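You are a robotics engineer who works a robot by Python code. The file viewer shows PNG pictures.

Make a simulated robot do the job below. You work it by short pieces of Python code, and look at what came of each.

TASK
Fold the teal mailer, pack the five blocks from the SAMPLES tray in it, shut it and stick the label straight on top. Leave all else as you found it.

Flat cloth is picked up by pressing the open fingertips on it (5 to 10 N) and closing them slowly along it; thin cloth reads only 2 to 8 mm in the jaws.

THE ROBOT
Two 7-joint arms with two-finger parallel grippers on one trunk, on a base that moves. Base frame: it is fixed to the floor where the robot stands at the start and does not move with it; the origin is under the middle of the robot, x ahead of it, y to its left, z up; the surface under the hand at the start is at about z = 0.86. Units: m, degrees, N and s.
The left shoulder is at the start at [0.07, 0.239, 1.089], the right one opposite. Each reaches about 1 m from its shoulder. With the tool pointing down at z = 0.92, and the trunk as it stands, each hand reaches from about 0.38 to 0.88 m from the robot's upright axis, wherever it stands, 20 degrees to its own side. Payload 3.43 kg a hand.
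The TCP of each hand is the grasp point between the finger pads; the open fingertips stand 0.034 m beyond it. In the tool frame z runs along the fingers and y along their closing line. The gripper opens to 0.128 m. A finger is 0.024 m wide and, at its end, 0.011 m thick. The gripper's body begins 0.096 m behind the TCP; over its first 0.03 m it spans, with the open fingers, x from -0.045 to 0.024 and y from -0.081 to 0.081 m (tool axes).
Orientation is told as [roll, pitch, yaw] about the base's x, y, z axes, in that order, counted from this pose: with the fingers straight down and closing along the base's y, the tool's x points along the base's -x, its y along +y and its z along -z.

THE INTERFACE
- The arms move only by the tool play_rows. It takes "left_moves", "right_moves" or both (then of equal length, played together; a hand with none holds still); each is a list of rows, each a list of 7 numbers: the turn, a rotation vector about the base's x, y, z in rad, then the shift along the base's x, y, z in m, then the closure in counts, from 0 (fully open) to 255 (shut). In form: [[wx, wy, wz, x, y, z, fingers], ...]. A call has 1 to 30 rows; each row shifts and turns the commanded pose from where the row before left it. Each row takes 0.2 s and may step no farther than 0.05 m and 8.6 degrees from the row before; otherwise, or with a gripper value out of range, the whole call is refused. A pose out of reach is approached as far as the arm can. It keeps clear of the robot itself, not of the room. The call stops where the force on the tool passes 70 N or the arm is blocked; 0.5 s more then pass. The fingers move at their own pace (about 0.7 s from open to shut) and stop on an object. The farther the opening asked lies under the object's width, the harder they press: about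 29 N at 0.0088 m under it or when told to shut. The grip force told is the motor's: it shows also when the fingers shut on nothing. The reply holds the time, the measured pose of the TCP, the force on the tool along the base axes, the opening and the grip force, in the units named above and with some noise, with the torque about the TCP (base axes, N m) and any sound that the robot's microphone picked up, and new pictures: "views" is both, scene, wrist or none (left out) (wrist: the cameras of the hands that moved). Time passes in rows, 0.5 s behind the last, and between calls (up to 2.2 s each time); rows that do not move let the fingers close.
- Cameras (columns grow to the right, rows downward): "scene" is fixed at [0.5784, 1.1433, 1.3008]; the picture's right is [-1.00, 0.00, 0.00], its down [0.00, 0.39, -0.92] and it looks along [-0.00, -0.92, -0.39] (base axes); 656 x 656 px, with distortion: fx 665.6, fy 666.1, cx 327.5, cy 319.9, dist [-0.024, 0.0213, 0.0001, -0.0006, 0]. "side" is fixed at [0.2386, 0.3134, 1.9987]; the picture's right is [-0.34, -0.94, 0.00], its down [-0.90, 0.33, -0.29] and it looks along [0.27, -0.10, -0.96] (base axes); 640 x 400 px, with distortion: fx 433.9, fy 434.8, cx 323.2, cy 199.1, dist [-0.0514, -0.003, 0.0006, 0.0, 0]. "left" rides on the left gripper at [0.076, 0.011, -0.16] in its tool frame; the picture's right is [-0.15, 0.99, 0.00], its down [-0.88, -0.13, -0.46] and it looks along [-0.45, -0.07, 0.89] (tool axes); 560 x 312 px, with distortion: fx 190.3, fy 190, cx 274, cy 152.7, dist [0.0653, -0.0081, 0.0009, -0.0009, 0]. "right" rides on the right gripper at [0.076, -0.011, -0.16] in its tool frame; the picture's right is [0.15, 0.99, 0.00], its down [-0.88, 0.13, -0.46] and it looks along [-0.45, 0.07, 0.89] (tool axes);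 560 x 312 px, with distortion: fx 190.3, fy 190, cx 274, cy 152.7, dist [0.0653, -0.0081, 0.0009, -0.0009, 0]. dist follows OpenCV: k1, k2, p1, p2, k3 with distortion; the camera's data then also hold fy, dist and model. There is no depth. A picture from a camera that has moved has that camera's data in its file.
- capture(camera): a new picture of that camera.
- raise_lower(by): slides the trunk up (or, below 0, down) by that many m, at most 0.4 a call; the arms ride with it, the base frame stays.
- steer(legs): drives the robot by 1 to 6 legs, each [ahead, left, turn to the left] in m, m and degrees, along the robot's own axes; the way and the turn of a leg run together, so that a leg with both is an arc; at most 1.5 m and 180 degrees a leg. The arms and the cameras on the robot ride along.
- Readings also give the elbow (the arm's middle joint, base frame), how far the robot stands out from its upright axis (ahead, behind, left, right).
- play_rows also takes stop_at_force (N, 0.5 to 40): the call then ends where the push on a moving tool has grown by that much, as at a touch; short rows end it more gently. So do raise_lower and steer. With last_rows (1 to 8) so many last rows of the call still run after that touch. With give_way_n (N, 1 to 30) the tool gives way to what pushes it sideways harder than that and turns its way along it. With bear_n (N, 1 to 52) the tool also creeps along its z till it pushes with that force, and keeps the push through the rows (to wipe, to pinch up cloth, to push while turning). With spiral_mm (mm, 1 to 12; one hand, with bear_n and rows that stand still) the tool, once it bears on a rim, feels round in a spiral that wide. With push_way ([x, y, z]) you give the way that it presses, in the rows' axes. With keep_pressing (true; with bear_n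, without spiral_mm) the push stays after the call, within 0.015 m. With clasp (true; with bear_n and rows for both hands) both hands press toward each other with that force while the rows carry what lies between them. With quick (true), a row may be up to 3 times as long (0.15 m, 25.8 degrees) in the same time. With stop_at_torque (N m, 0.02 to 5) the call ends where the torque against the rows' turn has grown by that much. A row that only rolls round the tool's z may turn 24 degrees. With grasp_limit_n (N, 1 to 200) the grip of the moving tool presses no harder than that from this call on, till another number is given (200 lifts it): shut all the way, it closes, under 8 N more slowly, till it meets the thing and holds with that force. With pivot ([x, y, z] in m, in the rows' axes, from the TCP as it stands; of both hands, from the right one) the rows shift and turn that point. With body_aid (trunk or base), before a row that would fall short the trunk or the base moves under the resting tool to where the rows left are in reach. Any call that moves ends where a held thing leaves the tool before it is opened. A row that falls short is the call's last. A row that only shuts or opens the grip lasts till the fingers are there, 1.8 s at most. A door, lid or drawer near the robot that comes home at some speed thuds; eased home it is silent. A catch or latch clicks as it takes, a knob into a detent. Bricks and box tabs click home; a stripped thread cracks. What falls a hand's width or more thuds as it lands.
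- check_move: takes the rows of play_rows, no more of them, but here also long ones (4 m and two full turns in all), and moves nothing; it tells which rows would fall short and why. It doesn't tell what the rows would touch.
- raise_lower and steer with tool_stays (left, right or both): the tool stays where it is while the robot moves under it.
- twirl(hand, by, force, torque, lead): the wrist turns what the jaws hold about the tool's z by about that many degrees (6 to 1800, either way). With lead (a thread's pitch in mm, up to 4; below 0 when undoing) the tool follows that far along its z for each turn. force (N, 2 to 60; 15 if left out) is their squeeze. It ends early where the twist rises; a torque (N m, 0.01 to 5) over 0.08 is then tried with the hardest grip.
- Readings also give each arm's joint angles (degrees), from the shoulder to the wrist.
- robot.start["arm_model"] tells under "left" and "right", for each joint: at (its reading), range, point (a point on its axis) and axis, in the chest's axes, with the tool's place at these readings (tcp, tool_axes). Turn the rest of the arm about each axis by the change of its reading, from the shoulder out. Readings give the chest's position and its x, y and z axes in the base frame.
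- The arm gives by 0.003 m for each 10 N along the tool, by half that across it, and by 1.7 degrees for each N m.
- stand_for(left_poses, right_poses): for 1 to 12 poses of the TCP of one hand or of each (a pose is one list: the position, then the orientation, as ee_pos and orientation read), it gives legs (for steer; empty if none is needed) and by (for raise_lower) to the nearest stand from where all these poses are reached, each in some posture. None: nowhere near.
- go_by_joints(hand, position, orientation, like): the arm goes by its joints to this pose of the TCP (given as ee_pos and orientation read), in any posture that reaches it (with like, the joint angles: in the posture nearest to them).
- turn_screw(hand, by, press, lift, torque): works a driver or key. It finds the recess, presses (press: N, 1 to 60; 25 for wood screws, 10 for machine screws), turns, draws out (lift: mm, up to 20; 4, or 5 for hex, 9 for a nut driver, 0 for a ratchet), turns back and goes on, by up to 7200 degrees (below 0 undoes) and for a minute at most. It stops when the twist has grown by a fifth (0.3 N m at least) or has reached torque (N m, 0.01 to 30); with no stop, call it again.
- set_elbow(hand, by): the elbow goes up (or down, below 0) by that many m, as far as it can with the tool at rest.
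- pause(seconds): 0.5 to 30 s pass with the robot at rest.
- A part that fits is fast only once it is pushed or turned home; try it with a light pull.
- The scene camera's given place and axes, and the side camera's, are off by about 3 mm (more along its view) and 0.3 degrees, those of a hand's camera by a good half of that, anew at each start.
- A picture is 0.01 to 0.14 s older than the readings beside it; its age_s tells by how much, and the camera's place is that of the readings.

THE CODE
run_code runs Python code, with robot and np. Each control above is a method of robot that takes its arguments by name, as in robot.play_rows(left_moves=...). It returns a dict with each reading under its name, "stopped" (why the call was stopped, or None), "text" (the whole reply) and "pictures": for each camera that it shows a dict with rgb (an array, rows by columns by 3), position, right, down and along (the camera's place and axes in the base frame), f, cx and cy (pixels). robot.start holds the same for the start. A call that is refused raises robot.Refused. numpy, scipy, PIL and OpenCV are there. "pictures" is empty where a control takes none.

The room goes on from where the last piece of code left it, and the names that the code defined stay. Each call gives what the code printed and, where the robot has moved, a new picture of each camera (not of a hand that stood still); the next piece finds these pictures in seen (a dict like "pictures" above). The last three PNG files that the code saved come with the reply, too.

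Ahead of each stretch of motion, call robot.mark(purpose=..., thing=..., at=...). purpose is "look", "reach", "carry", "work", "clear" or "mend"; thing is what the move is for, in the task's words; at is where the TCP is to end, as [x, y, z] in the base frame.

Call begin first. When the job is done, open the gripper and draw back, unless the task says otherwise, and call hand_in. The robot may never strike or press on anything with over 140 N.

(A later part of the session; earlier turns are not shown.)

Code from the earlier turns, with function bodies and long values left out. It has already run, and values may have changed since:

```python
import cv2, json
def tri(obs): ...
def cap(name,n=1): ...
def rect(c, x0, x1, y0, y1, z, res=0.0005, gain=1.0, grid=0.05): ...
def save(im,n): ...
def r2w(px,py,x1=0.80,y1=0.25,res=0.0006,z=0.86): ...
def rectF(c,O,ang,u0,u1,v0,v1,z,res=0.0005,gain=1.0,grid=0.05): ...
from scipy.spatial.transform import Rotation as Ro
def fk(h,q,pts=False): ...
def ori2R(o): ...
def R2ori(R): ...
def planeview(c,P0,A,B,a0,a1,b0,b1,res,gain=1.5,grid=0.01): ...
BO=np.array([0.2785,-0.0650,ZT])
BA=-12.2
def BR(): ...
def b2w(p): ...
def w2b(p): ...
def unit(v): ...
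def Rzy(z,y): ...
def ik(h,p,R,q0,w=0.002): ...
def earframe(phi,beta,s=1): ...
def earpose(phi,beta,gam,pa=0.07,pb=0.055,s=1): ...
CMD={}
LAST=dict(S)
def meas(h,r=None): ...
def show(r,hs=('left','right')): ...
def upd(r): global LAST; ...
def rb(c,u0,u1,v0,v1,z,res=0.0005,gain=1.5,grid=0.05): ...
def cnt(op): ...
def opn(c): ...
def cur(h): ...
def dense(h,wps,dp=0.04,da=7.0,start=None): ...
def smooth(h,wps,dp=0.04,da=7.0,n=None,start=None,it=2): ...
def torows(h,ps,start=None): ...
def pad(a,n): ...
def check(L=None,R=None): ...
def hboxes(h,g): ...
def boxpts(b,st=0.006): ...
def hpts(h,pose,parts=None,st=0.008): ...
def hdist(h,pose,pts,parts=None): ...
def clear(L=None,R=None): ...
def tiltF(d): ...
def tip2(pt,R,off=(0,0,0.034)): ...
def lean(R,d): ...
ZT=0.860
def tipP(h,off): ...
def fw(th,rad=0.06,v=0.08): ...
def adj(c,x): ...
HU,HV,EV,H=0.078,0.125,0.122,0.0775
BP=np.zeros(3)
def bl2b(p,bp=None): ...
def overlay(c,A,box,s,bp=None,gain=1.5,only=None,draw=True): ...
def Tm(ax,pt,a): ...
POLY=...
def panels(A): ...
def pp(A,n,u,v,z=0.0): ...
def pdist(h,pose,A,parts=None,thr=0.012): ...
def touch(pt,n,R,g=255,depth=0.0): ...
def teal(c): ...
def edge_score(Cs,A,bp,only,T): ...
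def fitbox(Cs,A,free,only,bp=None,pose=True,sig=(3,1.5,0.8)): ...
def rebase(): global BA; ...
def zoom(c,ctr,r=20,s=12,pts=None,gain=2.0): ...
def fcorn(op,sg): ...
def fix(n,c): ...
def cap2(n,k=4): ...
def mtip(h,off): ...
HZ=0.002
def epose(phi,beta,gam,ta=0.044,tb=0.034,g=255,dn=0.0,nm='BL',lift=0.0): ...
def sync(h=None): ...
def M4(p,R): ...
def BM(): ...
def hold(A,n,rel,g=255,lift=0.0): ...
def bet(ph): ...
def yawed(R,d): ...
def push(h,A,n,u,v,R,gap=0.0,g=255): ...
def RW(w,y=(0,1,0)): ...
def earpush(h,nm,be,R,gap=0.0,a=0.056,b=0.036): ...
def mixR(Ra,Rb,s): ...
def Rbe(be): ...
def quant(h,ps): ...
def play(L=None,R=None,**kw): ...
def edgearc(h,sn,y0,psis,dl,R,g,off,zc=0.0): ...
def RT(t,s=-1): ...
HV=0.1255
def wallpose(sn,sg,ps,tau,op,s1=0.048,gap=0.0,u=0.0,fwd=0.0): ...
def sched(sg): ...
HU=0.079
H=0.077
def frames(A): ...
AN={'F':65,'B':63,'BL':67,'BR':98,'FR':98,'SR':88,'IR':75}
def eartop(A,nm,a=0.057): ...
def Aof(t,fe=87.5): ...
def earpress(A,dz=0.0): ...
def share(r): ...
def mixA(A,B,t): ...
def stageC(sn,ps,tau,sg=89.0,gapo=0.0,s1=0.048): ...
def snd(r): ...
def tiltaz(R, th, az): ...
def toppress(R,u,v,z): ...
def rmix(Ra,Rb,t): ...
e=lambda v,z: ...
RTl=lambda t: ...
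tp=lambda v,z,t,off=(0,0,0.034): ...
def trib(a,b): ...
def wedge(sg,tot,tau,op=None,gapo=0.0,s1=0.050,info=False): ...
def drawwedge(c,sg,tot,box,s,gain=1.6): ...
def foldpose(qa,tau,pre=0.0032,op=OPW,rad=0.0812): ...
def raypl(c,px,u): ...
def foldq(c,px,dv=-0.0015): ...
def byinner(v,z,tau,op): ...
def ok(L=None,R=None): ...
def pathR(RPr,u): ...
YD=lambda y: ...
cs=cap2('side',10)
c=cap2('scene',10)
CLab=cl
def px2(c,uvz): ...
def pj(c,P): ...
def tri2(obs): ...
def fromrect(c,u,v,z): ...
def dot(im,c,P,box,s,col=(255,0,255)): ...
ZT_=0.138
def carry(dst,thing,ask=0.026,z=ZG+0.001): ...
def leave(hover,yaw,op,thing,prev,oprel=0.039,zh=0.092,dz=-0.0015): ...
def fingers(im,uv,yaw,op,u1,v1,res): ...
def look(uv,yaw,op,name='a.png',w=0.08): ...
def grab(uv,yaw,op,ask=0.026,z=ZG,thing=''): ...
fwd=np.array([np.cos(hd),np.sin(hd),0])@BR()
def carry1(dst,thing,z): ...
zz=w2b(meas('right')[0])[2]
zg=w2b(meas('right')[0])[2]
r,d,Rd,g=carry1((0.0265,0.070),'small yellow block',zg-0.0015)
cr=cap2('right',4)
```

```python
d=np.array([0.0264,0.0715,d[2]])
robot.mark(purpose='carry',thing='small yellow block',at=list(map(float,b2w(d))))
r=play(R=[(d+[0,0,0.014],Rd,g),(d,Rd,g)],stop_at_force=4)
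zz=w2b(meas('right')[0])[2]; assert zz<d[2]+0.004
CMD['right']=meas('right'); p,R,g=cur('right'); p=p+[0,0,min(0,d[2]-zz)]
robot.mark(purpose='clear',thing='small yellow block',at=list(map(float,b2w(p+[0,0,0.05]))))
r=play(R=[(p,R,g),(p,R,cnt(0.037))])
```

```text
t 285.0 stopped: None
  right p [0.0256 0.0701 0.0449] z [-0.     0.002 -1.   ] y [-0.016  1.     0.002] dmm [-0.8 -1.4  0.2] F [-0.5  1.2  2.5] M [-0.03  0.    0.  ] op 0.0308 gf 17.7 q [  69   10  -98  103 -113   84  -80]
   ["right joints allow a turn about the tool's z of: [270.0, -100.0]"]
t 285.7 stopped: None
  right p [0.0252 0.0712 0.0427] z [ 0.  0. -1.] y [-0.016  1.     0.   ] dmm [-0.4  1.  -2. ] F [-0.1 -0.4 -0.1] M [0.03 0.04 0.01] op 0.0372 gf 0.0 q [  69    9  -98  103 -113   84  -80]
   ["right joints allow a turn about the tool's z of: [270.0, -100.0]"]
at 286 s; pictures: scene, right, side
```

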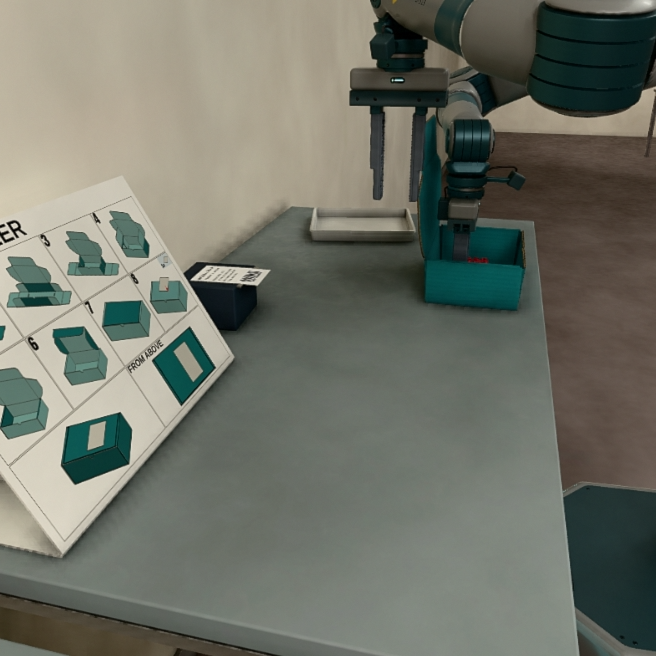

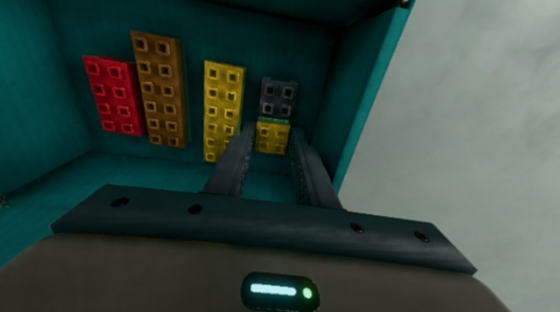

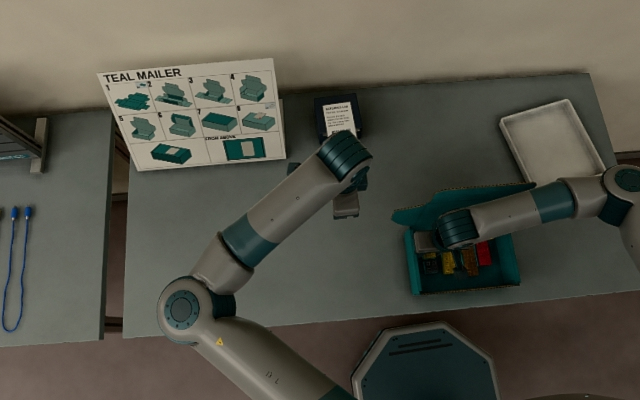

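```python
c2=cap2('scene',10); cs2=cap2('side',10)
save(np.hstack([overlay(c,AN,(405,90,535,320),4,gain=1.6,draw=False),overlay(c2,AN,(405,90,535,320),4,gain=1.6,draw=False),overlay(c2,AN,(405,90,535,320),4,gain=1.6)]),'a.png')
save(np.vstack([overlay(cs,AN,(380,165,600,305),4,gain=2,draw=False),overlay(cs2,AN,(380,165,600,305),4,gain=2,draw=False)]),'b.png')
print('elbow',w2b(np.array(LAST['right_elbow'])),'chest',w2b(np.array(LAST['chest position'])))
```

```text
elbow [ 0.05299543 -0.26259024  0.3285    ] chest [-0.42719222 -0.01624787  0.4885    ]
at 286 s; pictures: a.png, b.png
```

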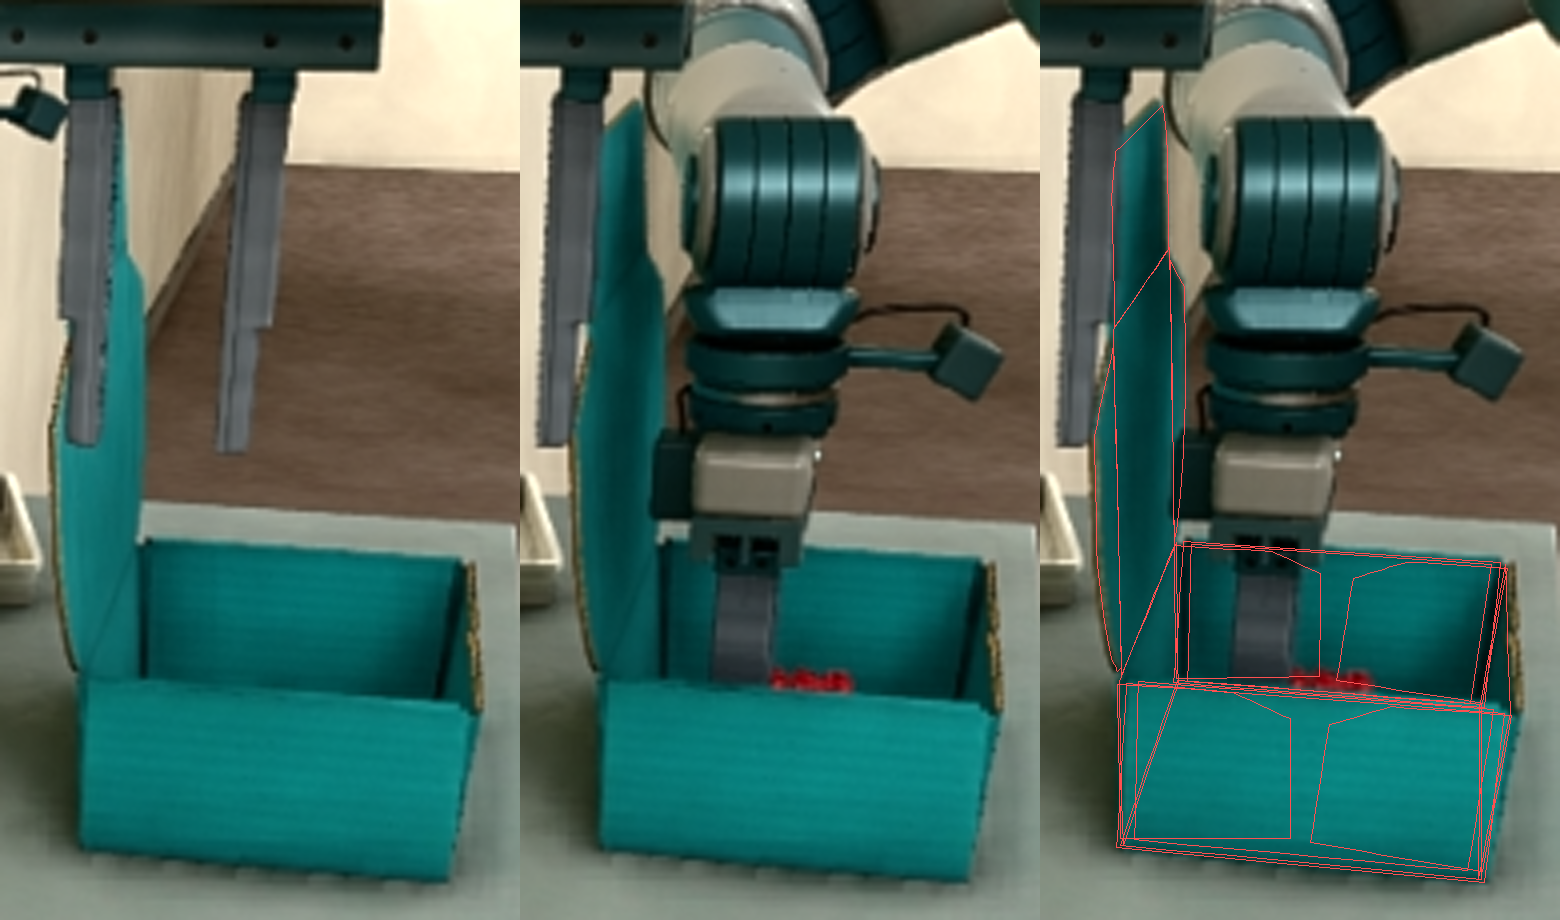

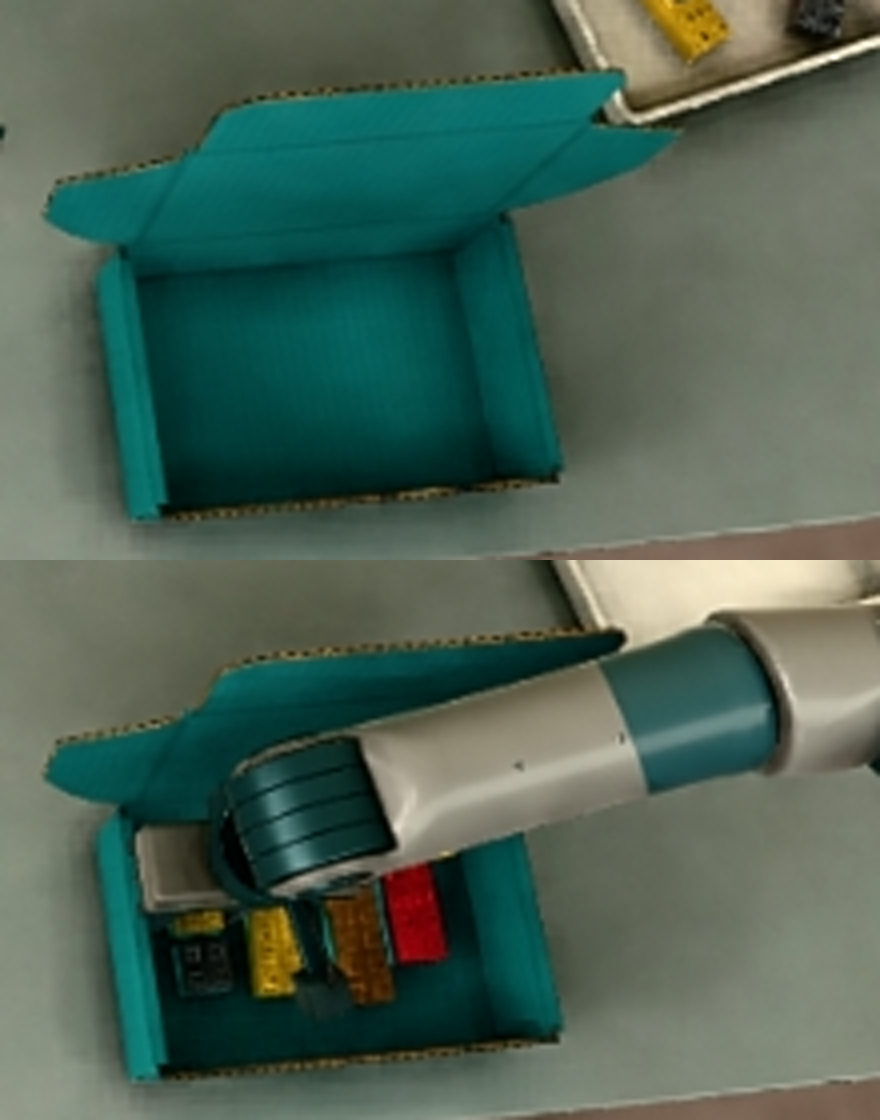

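```python
AN.update(F=85.5,B=85.5,lid=0,tuck=0,WL=0,WR=0)
def wingrel(s,a0=0.025,rt=0.108):
    M=np.eye(4); M[:3,:3]=np.array([[0,1,0],[0,0,-1],[-1,0,0]],float).T; M[:3,3]=[0.1565+rt+0.034,s*(0.114+a0),0.0015]; return M
def wingpose(s,be,lam,g=255,back=0.0,rel=None):
    A={**AN,'WL':be,'WR':be,'lid':180-AN['B']-lam if 0 else (180-lam)-AN['B']}
    p,R,g=hold(A,'WL' if s>0 else 'WR',wingrel(s) if rel is None else rel,g); return (p-R[:,2]*back,R,g)
LAM0=180-AN['B']
for be,lam in ((0,LAM0),(50,LAM0),(98,LAM0),(98,60),(98,30)):
    a,b=wingpose(1,be,lam),wingpose(-1,be,lam); print(be,lam,a[0].round(3),a[1][:,2].round(2),a[1][:,0].round(2),b[0].round(3),b[1][:,0].round(2))
def seq(s): return [wingpose(s,0,LAM0,back=0.05),wingpose(s,0,LAM0)]+[wingpose(s,b,LAM0) for b in (33,66,98)]+[wingpose(s,98,l) for l in (80,68,56,44,36,30)]+[wingpose(s,98,30,back=0.04)]
def shift(ps,D): return [(p+D*fwd,R,g) for p,R,g in ps]
hd=np.radians(LAST['robot x, y, heading'][2]); fwd=np.array([np.cos(hd),np.sin(hd),0])@BR()
p,R,g=cur('right'); q,S,gq=cur('left')
preR=[(p+[0,0,0.1],R,g),(np.array([0.03,-0.15,0.26]),YD(-50),g)]; preL=[(q,S,gq)]*2
for D in (0,0.07,0.12,0.17,0.22):
    o=ok(preL+shift(seq(1),D),preR+shift(seq(-1),D)); print(D,o[1][:420])
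```

```text
0 94.5 [0.095 0.14  0.221] [-0.08 -0.   -1.  ] [-0.02  1.    0.  ] [ 0.1   -0.138  0.221] [-0.02  1.    0.  ]
50 94.5 [0.076 0.131 0.222] [-0.08 -0.   -1.  ] [-0.77  0.63  0.06] [ 0.081 -0.13   0.222] [ 0.75  0.66 -0.06]
98 94.5 [0.071 0.111 0.223] [-0.08 -0.   -1.  ] [-0.98 -0.16  0.08] [ 0.074 -0.111  0.223] [ 0.99 -0.12 -0.08]
98 60 [-0.009  0.11   0.19 ] [ 0.5   0.01 -0.87] [-0.86 -0.15 -0.5 ] [-0.005 -0.112  0.19 ] [ 0.86 -0.12  0.5 ]
98 30 [-0.052  0.109  0.129] [ 0.87  0.01 -0.5 ] [-0.49 -0.15 -0.86] [-0.048 -0.113  0.129] [ 0.5  -0.13  0.86]
0 left hand would fall short: row 10, 11, 12, 13, 14 (row 10: joint 4 at its end (1 is at the shoulder); short by 0.021 m and 8.0 degrees; the last pose is in reach with the trunk moved by 0.1 m; with body_aid the robot looks for a place from which the rows are in reach)
right hand would fall short: row 10, 11, 12, 13, 14 (row 10: joint 4 at its end (1 is at the shoulder); short by 0.032 m and 12.0 degrees; the last po
0.07 left hand would fall short: row 14 (row 14: joint 4, 6 at its end (1 is at the shoulder); short by 0.019 m and 0.0 degrees; the last pose is in reach with the trunk moved by 0.05 m; with body_aid the robot looks for a place from which the rows are in reach)
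right hand would fall short: row 11, 12, 13, 14 (row 11: joint 4 at its end (1 is at the shoulder); short by 0.014 m and 6.0 degrees; the last pose is in reach wi
0.12 right hand would fall short: row 13 (row 13: joint 3, 5 at its end (1 is at the shoulder); short by 0.007 m and 2.0 degrees; another posture of the arm reaches the last pose; with body_aid the robot looks for a place from which the rows are in reach)
0.17 right hand would fall short: row 13 (row 13: joint 3, 5 at its end (1 is at the shoulder); short by 0.006 m and 2.0 degrees; another posture of the arm reaches the last pose; with body_aid the robot looks for a place from which the rows are in reach)
0.22 right hand would fall short: row 13 (row 13: joint 3, 5 at its end (1 is at the shoulder); short by 0.005 m and 2.0 degrees; another posture of the arm reaches the last pose; with body_aid the robot looks for a place from which the rows are in reach)
at 286 s; pictures: scene, side
```

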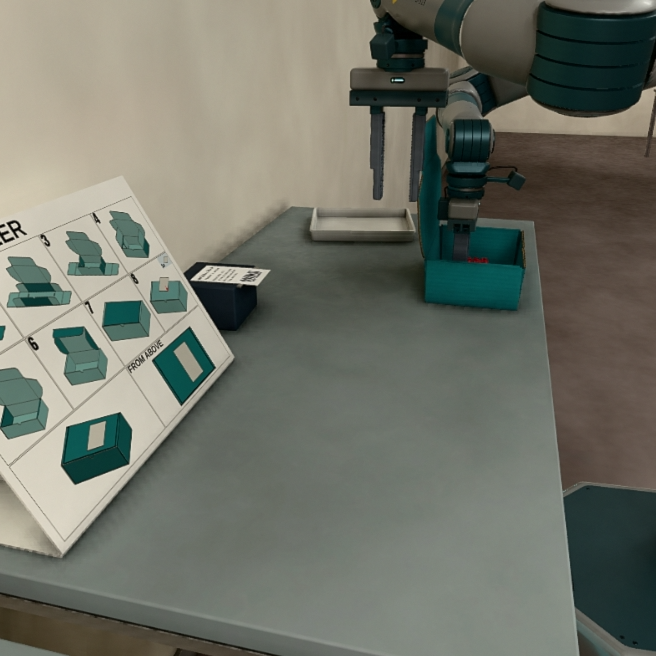

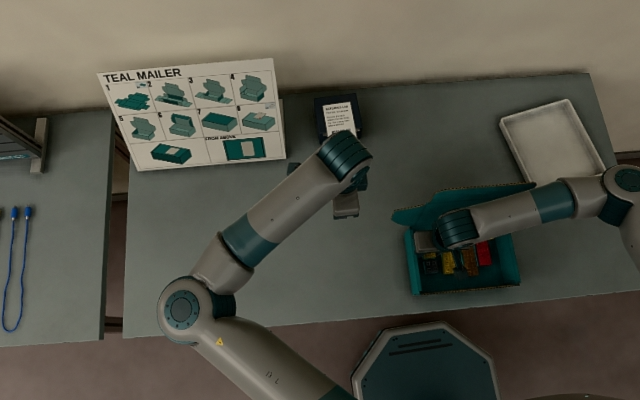

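```python
CLab2=cap2('left',12)
save(np.vstack([overlay(CLab,AN,(415,30,560,135),7,gain=1.3,draw=False),overlay(CLab2,AN,(375,35,520,140),7,gain=1.3,draw=False)]),'a.png')
save(overlay(c2,AN,(175,250,285,340),10,gain=1.6,draw=False),'b.png')
save(np.hstack([rb(CLab2,0.28,0.52,0.18,0.36,0.08,res=0.0003,gain=1.2,grid=0.02),rb(cs,0.28,0.52,0.18,0.36,0.08,res=0.0003,gain=1.5,grid=0.02)]),'c.png')
```

```text
at 286 s; pictures: a.png, b.png, c.png
```

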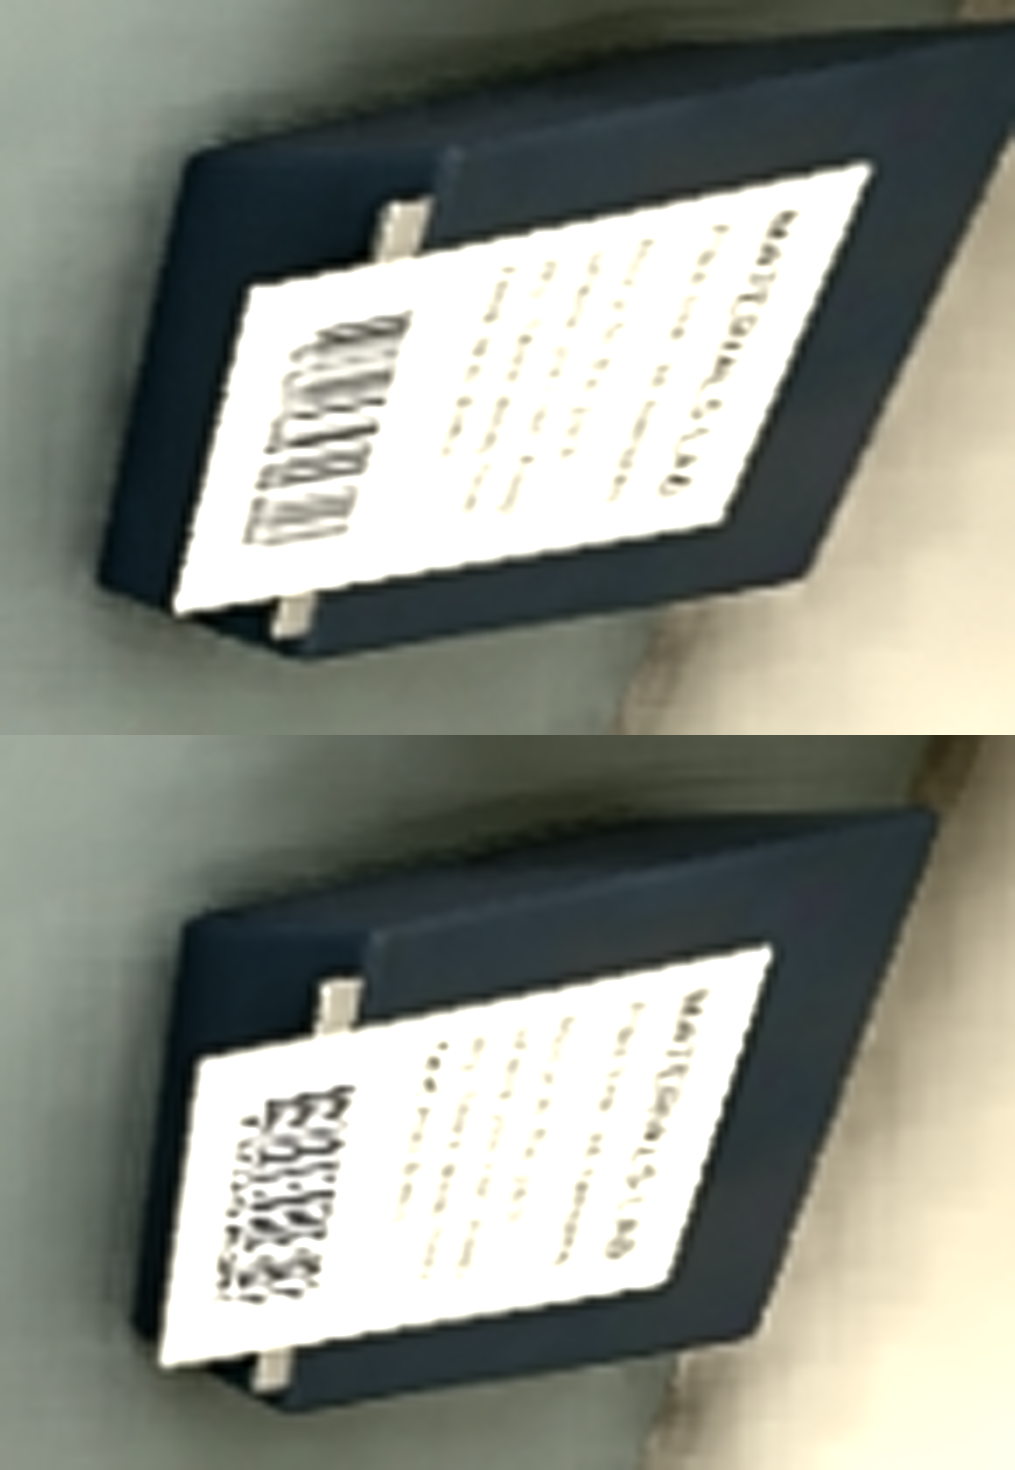

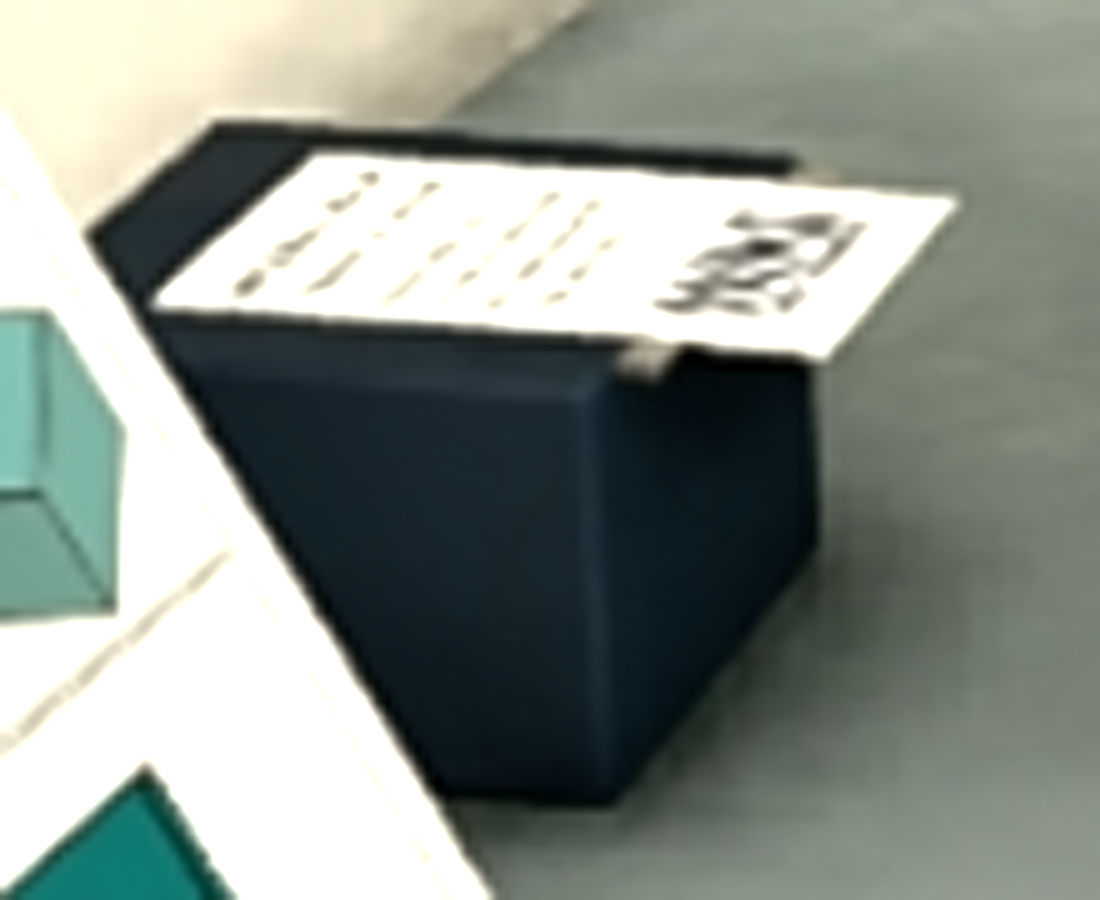

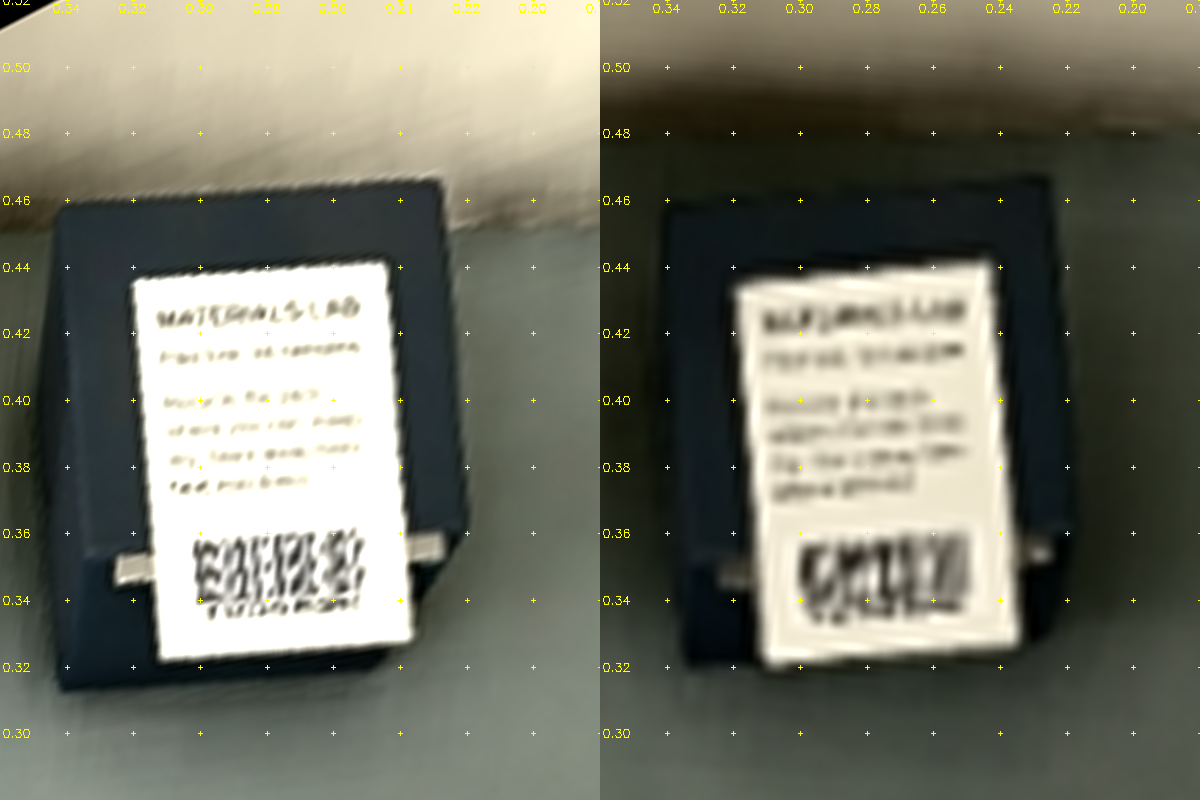

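```python
def pitched(R,d): return Ro.from_euler('z',BP[2],degrees=True).as_matrix()@Ro.from_euler('y',-d,degrees=True).as_matrix()@R
print(pitched(YD(-90),30).round(2))
def lidA(lam,be,B=88.0): return {**AN,'B':B,'lid':180-lam-B,'tuck':be,'WL':90,'WR':90}
def tuckpose(lam,be,pitch,op,d=0.055,gap=0.0,v=0.0,B=88.0):
    A=lidA(lam,be,B); R=pitched(YD(-90),pitch)
    if be<lam+pitch: k=np.array([0,-op/2-0.009,0.034]); dd=d+0.009
    else: k=np.array([0,-op/2,0.034]); dd=d
    pt,n=pp(A,'tuck',0.3085+dd,v); return (pt-n*gap-R@k,R,cnt(op))
def wedgelid(lam,be,d=0.055,e=0.02,v=0.0,B=88.0,info=False):
    A=lidA(lam,be,B); f=pp(A,'tuck',0.3085+d,v)[0]; b=pp(A,'lid',0.3085-e,v)[0]; w=b-f; op=np.linalg.norm(w); pit=np.degrees(np.arctan2(w[2],np.hypot(w[0],w[1])))
    R=pitched(YD(-90),pit)
    if info: print((lam,be,d),'op',round(op,4),'pitch',round(pit,1),'tucktip',pp(A,'tuck',0.379,v)[0].round(4),'front',f.round(4),pdist('right',(0.5*(f+b)-0.034*R[:,2],R,cnt(op)),A,thr=0.008))
    return (0.5*(f+b)-0.034*R[:,2],R,cnt(op))
TK=[tuckpose(38,0,8,0.054,gap=0.012)]+[tuckpose(38,b,p_,0.054) for b,p_ in ((0,8),(30,14),(60,26),(85,38))]+[wedgelid(*x,info=True) for x in ((37,103),(30,105,0.052),(24,106,0.045),(18,104,0.035))]+[(np.array([-0.08,0,0.113]),pitched(YD(-90),5),cnt(0.06))]
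BS=(bl2b([0.096,0.03,0.085]),YD(BP[2]),255)
sq=lambda s:[wingpose(s,0,LAM0,back=0.05),wingpose(s,0,LAM0)]+[wingpose(s,b,LAM0) for b in (49,98)]+[wingpose(s,98,l) for l in (75,55,42,34)]+[wingpose(s,98,34,back=0.04)]
for D in (0.10,0.12,0.14):
    a=sq(-1); mid=(a[-1][0]+[-0.03,-0.03,0.07],rmix(a[-1][1],TK[0][1],0.5),255)
    b=sq(1); Lp=[(b[-1][0]+[0,0.04,0.06],rmix(b[-1][1],BS[1],0.4),255),(BS[0]+[0,0.1,0.08],BS[1],255),BS]
    o=ok(preL+shift(b+Lp,D),preR+shift(a+[mid]+TK,D)); print(D,o[1][:600])
```

```text
[[-0.02  0.87  0.5 ]
 [ 1.    0.01  0.01]
 [-0.    0.5  -0.87]]
(37, 103, 0.055) op 0.0569 pitch 43.3 tucktip [-0.0695 -0.0021  0.1071] front [-0.0632 -0.002   0.1213] {'lid': (0.0005, 'tip+'), 'tuck': (0.0, 'tip-')}
(30, 105, 0.052) op 0.0534 pitch 50.9 tucktip [-0.0695 -0.0021  0.0876] front [-0.0647 -0.002   0.1055] {'lid': (0.0005, 'tip+'), 'tuck': (0.001, 'tip-')}
(24, 106, 0.045) op 0.0468 pitch 54.3 tucktip [-0.0683 -0.0021  0.0714] front [-0.0648 -0.002   0.0967] {'lid': (0.0006, 'tip+'), 'tuck': (0.0, 'tip-')}
(18, 104, 0.035) op 0.0389 pitch 51.7 tucktip [-0.0692 -0.0021  0.0559] front [-0.0667 -0.0021  0.0913] {'lid': (0.0009, 'tip+'), 'tuck': (0.0, 'tip-')}
0.1 left hand would fall short: row 11, 12, 13 (row 11: joint 4 at its end (1 is at the shoulder); short by 0.008 m and 0.0 degrees; another posture of the arm reaches the last pose; with body_aid the robot looks for a place from which the rows are in reach)
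right hand would fall short: row 11, 12, 13, 14, 15 (row 11: joint 4, 5 at its end (1 is at the shoulder); short by 0.016 m and 0.0 degrees; another posture of the arm reaches the last pose; with body_aid the robot looks for a place from which the rows are in reach)
0.12 left hand would fall short: row 12 (row 12: joint 4 at its end (1 is at the shoulder); short by 0.065 m and 20.0 degrees; another posture of the arm reaches the last pose; with body_aid the robot looks for a place from which the rows are in reach)
right hand would fall short: row 12, 13 (row 12: joint 4, 5 at its end (1 is at the shoulder); short by 0.084 m and 54.0 degrees; another posture of the arm reaches the last pose; with body_aid the robot looks for a place from which the rows are in reach)
0.14 right hand would fall short: row 12, 13 (row 12: joint 4, 5 at its end (1 is at the shoulder); short by 0.074 m and 48.0 degrees; another posture of the arm reaches the last pose; with body_aid the robot looks for a place from which the rows are in reach)
at 286 s; pictures: scene, side
```

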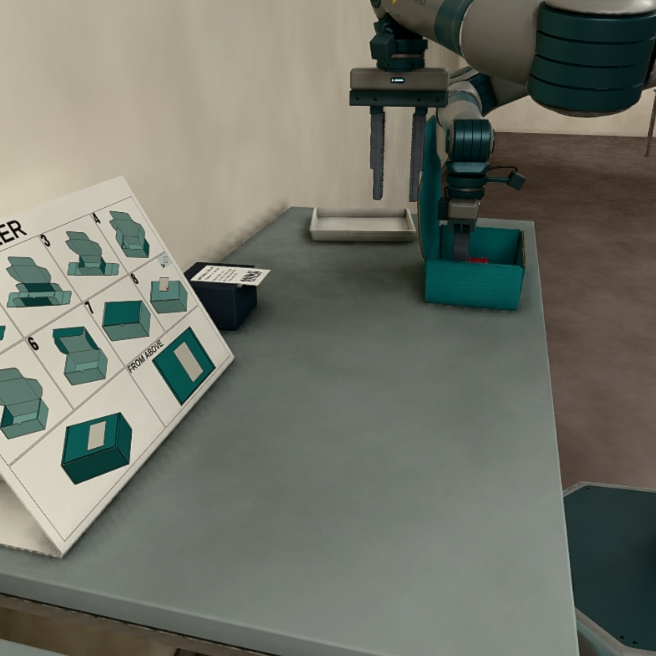

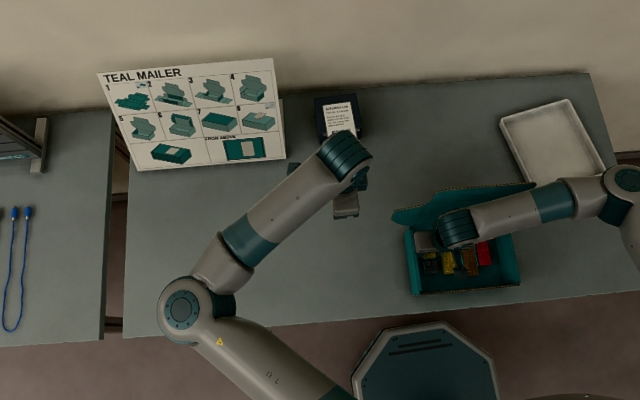

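```python
print(AN,BP,LAM0,fwd,HU,HV,H,EV,BO,BA,ZT)
print(LAST.keys())
print(LAST['text'])
Cs={k:cap2(k,3) for k in ('scene','side','left','right')}
im=np.clip(cv2.resize(Cs['scene']['rgb'],None,fx=1.6,fy=1.6,interpolation=cv2.INTER_CUBIC).astype(float)*1.2,0,255).astype(np.uint8); save(im,'a.png')
im=np.clip(cv2.resize(Cs['side']['rgb'],None,fx=2,fy=2,interpolation=cv2.INTER_CUBIC).astype(float)*1.2,0,255).astype(np.uint8); save(im,'b.png')
im=np.clip(cv2.resize(Cs['left']['rgb'],None,fx=2,fy=2,interpolation=cv2.INTER_CUBIC).astype(float)*1.2,0,255).astype(np.uint8); save(im,'c.png')
```

```text
{'F': 85.5, 'B': 85.5, 'BL': 90, 'BR': 90, 'FR': 90, 'SR': 90, 'IR': 180, 'FL': 90, 'SL': 90, 'IL': 180, 'lid': 0, 'tuck': 0, 'WL': 0, 'WR': 0} [ 1.09400255e-03 -8.98019196e-04  9.77863781e-01] 94.5 [0.99743524 0.0715747  0.        ] 0.079 0.1255 0.077 0.122 [ 0.2863918  -0.07103916  0.86      ] -15.904437548081733 0.86
dict_keys(['stopped', 'text', 'clock', 'left_ee_pos', 'left_orientation', 'left_ft_force', 'left_moment', 'left_opening', 'left_grasp_force', 'left_joint angles', 'left_elbow', 'right_ee_pos', 'right_orientation', 'right_ft_force', 'right_moment', 'right_opening', 'right_grasp_force', 'right_joint angles', 'right_elbow', "right joints allow a turn about the tool's z of", 'trunk travel left (down, up)', 'robot x, y, heading', 'stands out', 'chest position', 'chest axes', 'pictures'])
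clock: 285.7
left_ee_pos: [0.4751, 0.191, 1.117]
left_orientation: [-0.2, -0.4, -103.6]
left_ft_force: [-0.1, 0.7, 0.5]
left_moment: [-0.01, -0.01, 0.01]
left_opening: 0.0399
left_grasp_force: 0.0
left_joint angles: [76.6, 50.5, -70.1, 111.6, 85.5, -101.6, -32.5]
left_elbow: [0.3296, 0.4957, 1.293]
right_ee_pos: [0.3301, -0.0095, 0.9027]
right_orientation: [0.0, 0.0, -15.0]
right_ft_force: [-0.2, -0.4, -0.1]
right_moment: [0.04, 0.03, 0.01]
right_opening: 0.0372
right_grasp_force: 0.0
right_joint angles: [68.8, 9.4, -98.4, 103.2, -113.4, 83.8, -80.3]
right_elbow: [0.2654, -0.3381, 1.1885]
right joints allow a turn about the tool's z of: [270.0, -100.0]
trunk travel left (down, up): [-0.829, 0.111]
robot x, y, heading: [-0.1385, 0.0284, -11.8]
stands out: [0.629, 0.299, 0.633, 0.338]
chest position: [-0.1289, 0.0304, 1.3485]
chest axes: [[0.9784, -0.2065, -0.0043], [0.2065, 0.9784, -0.0014], [0.0045, 0.0005, 1.0]]
at 286 s; pictures: a.png, b.png, c.png
```

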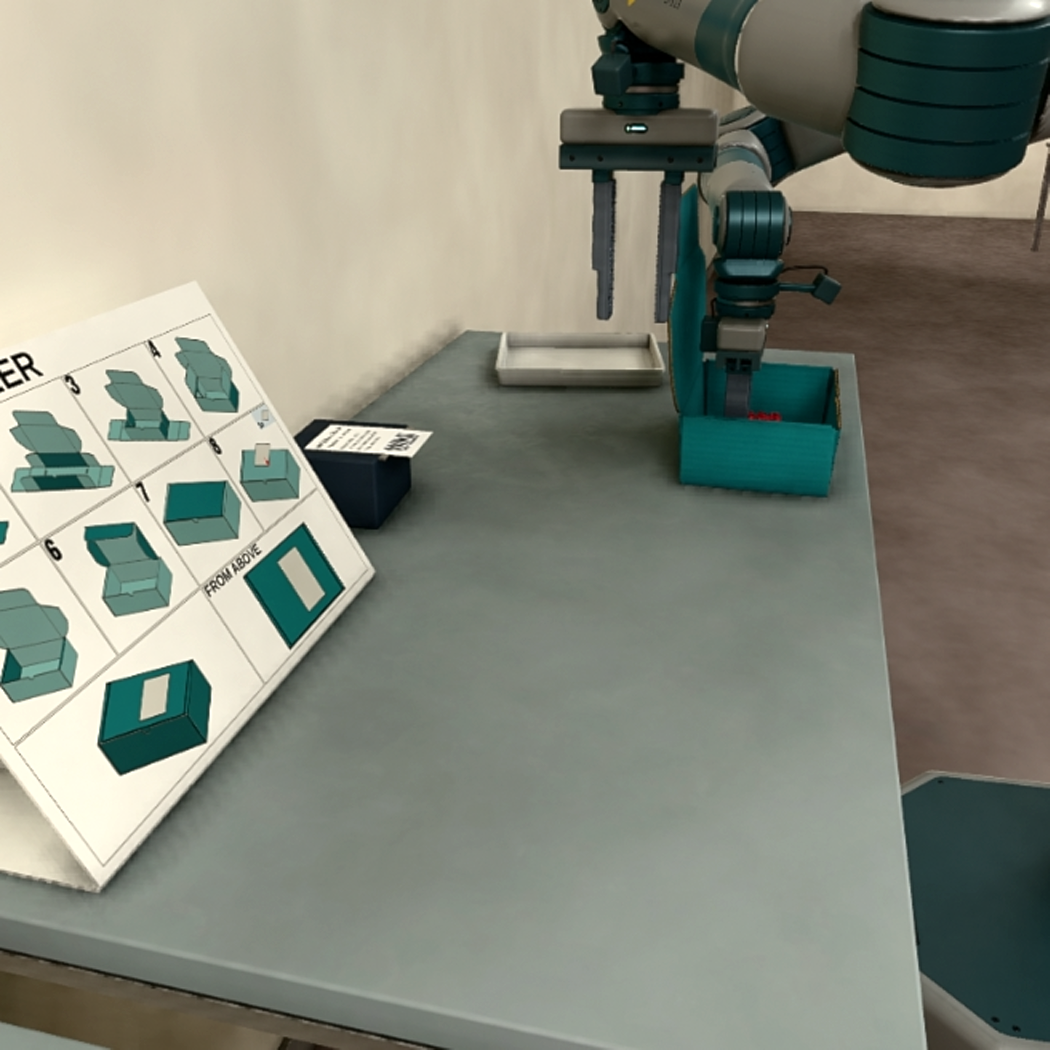

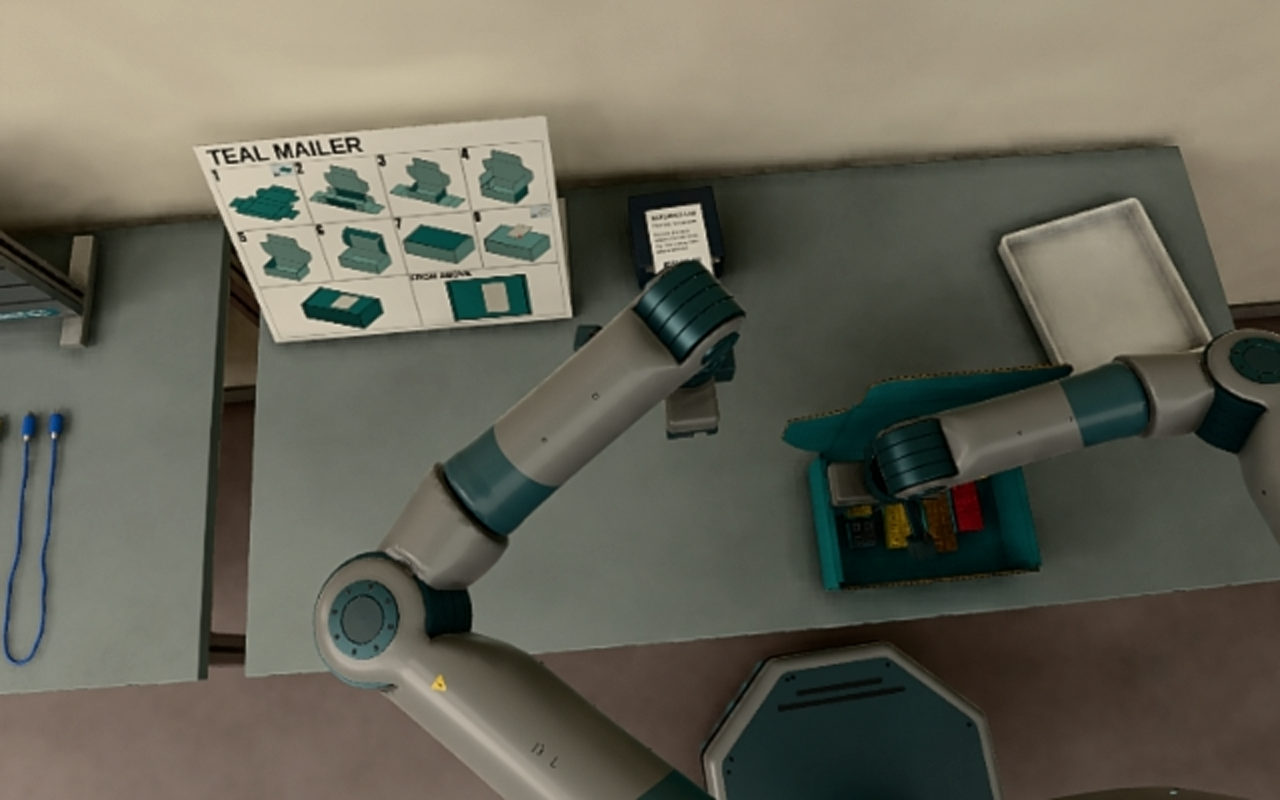

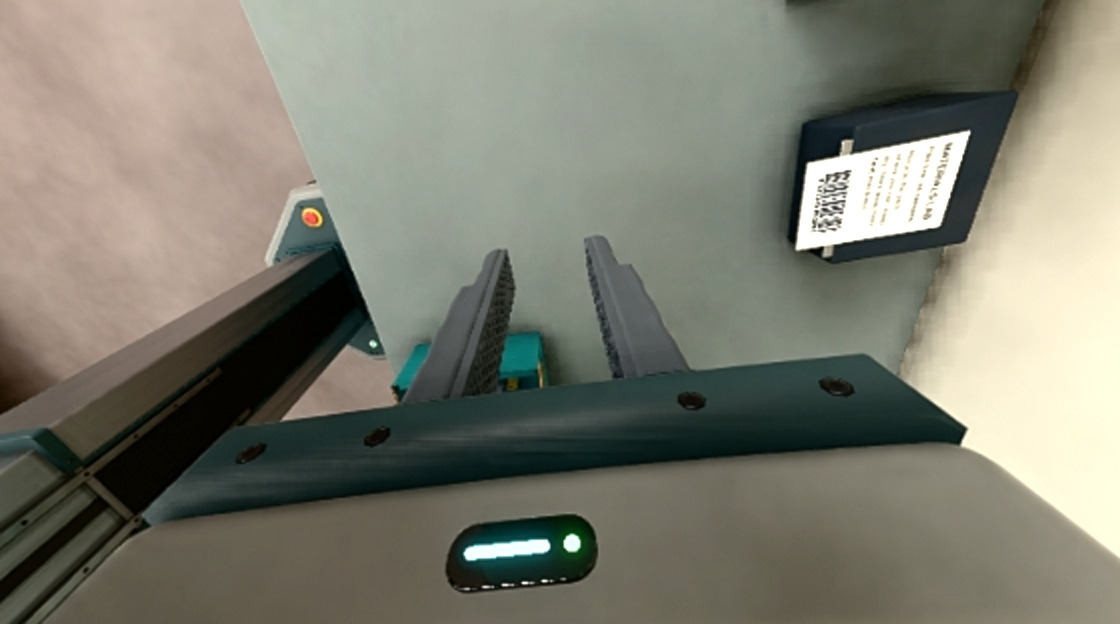

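```python
c=cap2('scene',8)
im=np.clip(cv2.resize(c.get('fl',c['rgb']).astype(np.float32)[180:520,0:240],None,fx=4,fy=4,interpolation=cv2.INTER_CUBIC)*1.1,0,255).astype(np.uint8); save(im,'a.png')
for k,v in POLY.items(): print(k,np.round(v,4).tolist())
print(HZ)
print([ (np.round(p,4),round(opn(g),4)) for p,R,g in TK]); print(BS)
print(robot.start['arm_model'])
```

```text
base [[-0.079, -0.125], [0.079, -0.125], [0.079, 0.125], [-0.079, 0.125]]
lid [[0.1565, -0.114], [0.3085, -0.114], [0.3085, 0.114], [0.1565, 0.114]]
tuck [[0.3085, -0.109], [0.363, -0.109], [0.379, -0.093], [0.379, 0.093], [0.363, 0.109], [0.3085, 0.109]]
F [[-0.079, -0.122], [-0.156, -0.122], [-0.156, 0.122], [-0.079, 0.122]]
FL [[-0.082, 0.122], [-0.0835, 0.197], [-0.139, 0.197], [-0.151, 0.172], [-0.1545, 0.122]]
FR [[-0.082, -0.122], [-0.0835, -0.197], [-0.139, -0.197], [-0.151, -0.172], [-0.1545, -0.122]]
B [[0.079, -0.122], [0.156, -0.122], [0.156, 0.122], [0.079, 0.122]]
BL [[0.082, 0.122], [0.0835, 0.197], [0.139, 0.197], [0.151, 0.172], [0.1545, 0.122]]
BR [[0.082, -0.122], [0.0835, -0.197], [0.139, -0.197], [0.151, -0.172], [0.1545, -0.122]]
WL [[0.16, 0.114], [0.162, 0.126], [0.174, 0.147], [0.196, 0.166], [0.225, 0.183], [0.278, 0.183], [0.302, 0.114]]
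SL [[-0.0805, 0.125], [0.0805, 0.125], [0.0805, 0.2025], [-0.0805, 0.2025]]
IL [[-0.076, 0.2095], [0.076, 0.2095], [0.073, 0.284], [-0.073, 0.284]]
WR [[0.16, -0.114], [0.162, -0.126], [0.174, -0.147], [0.196, -0.166], [0.225, -0.183], [0.278, -0.183], [0.302, -0.114]]
SR [[-0.0805, -0.125], [0.0805, -0.125], [0.0805, -0.2025], [-0.0805, -0.2025]]
IR [[-0.076, -0.2095], [0.076, -0.2095], [0.073, -0.284], [-0.073, -0.284]]
0.002
[(array([-0.0483, -0.0017,  0.262 ]), 0.054), (array([-0.0557, -0.0019,  0.2525]), 0.054), (array([-0.0738, -0.0022,  0.2254]), 0.054), (array([-0.08  , -0.0023,  0.1971]), 0.054), (array([-0.076 , -0.0022,  0.1774]), 0.054), (array([-0.0658, -0.002 ,  0.1655]), 0.0569), (array([-0.0742, -0.0022,  0.1477]), 0.0534), (array([-0.0787, -0.0023,  0.1355]), 0.0468), (array([-0.0813, -0.0023,  0.1276]), 0.0389), (array([-0.08 ,  0.   ,  0.113]), 0.06)]
(array([0.09656804, 0.03073596, 0.085     ]), array([[-0.99985436, -0.01706611,  0.        ],
       [-0.01706611,  0.99985436,  0.        ],
       [ 0.        ,  0.        , -1.        ]]), 255)
{'left': {'at': [93.48, 14.29, -63.21, 60.42, 78.51, -115.44, 44.29], 'range': [[-66.0, 170.0], [-23.0, 147.0], [-147.0, 147.0], [2.0, 144.0], [-164.0, 164.0], [-115.0, 115.0], [-172.0, 172.0]], 'point': [[0.0653, 0.1647, 0.0004], [0.0653, 0.2409, 0.0003], [0.1896, 0.2726, 0.0084], [0.4858, 0.3184, 0.0423], [0.5795, 0.2715, 0.0835], [0.7267, 0.1273, 0.1831], [0.7271, 0.1272, 0.1281]], 'axis': [[0.0, -1.0, 0.0013], [-0.0649, 0.0013, 0.9979], [-0.967, -0.2468, -0.0626], [0.1689, -0.4379, -0.883], [-0.6432, 0.6299, -0.4354], [-0.6983, -0.7158, -0.0041], [-0.0075, 0.0015, 1.0]], 'slides': [False, False, False, False, False, False, False], 'tcp': [0.7285, 0.1269, -0.0529], 'tool_axes': [[-1.0, 0.0, -0.0075], [0.0, 1.0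, -0.0015], [0.0075, -0.0015, -1.0]]}, 'right': {'at': [102.39, 65.16, -69.67, 116.42, -69.95, 115.22, -123.3], 'range': [[-66.0, 170.0], [-23.0, 147.0], [-147.0, 147.0], [2.0, 144.0], [-164.0, 164.0], [-115.0, 115.0], [-172.0, 172.0]], 'point': [[0.0653, -0.1619, 0.0009], [0.0653, -0.238, 0.001], [0.118, -0.3546, 0.0129], [0.2655, -0.6139, 0.0579], [0.3416, -0.5531, 0.1144], [0.4545, -0.3798, 0.2124], [0.4549, -0.3799, 0.1574]], 'axis': [[0.0, -1.0, 0.0013], [0.2187, -0.0013, -0.9758], [0.4099, -0.9074, 0.093], [-0.5127, -0.1448, 0.8463], [0.4933, 0.7571, 0.4284], [-0.8359, 0.5488, -0.0073], [0.0076, -0.0019, -1.0]], 'slides': [False, False, False, False, False, False, False], 'tcp': [0.4563, -0.3803, -0.0235], 'tool_axes': [[-1.0, -0.0002, -0.0076], [-0.0001, 1.0, -0.0019], [0.0076, -0.0019, -1.0]]}}
at 286 s; pictures: a.png
```

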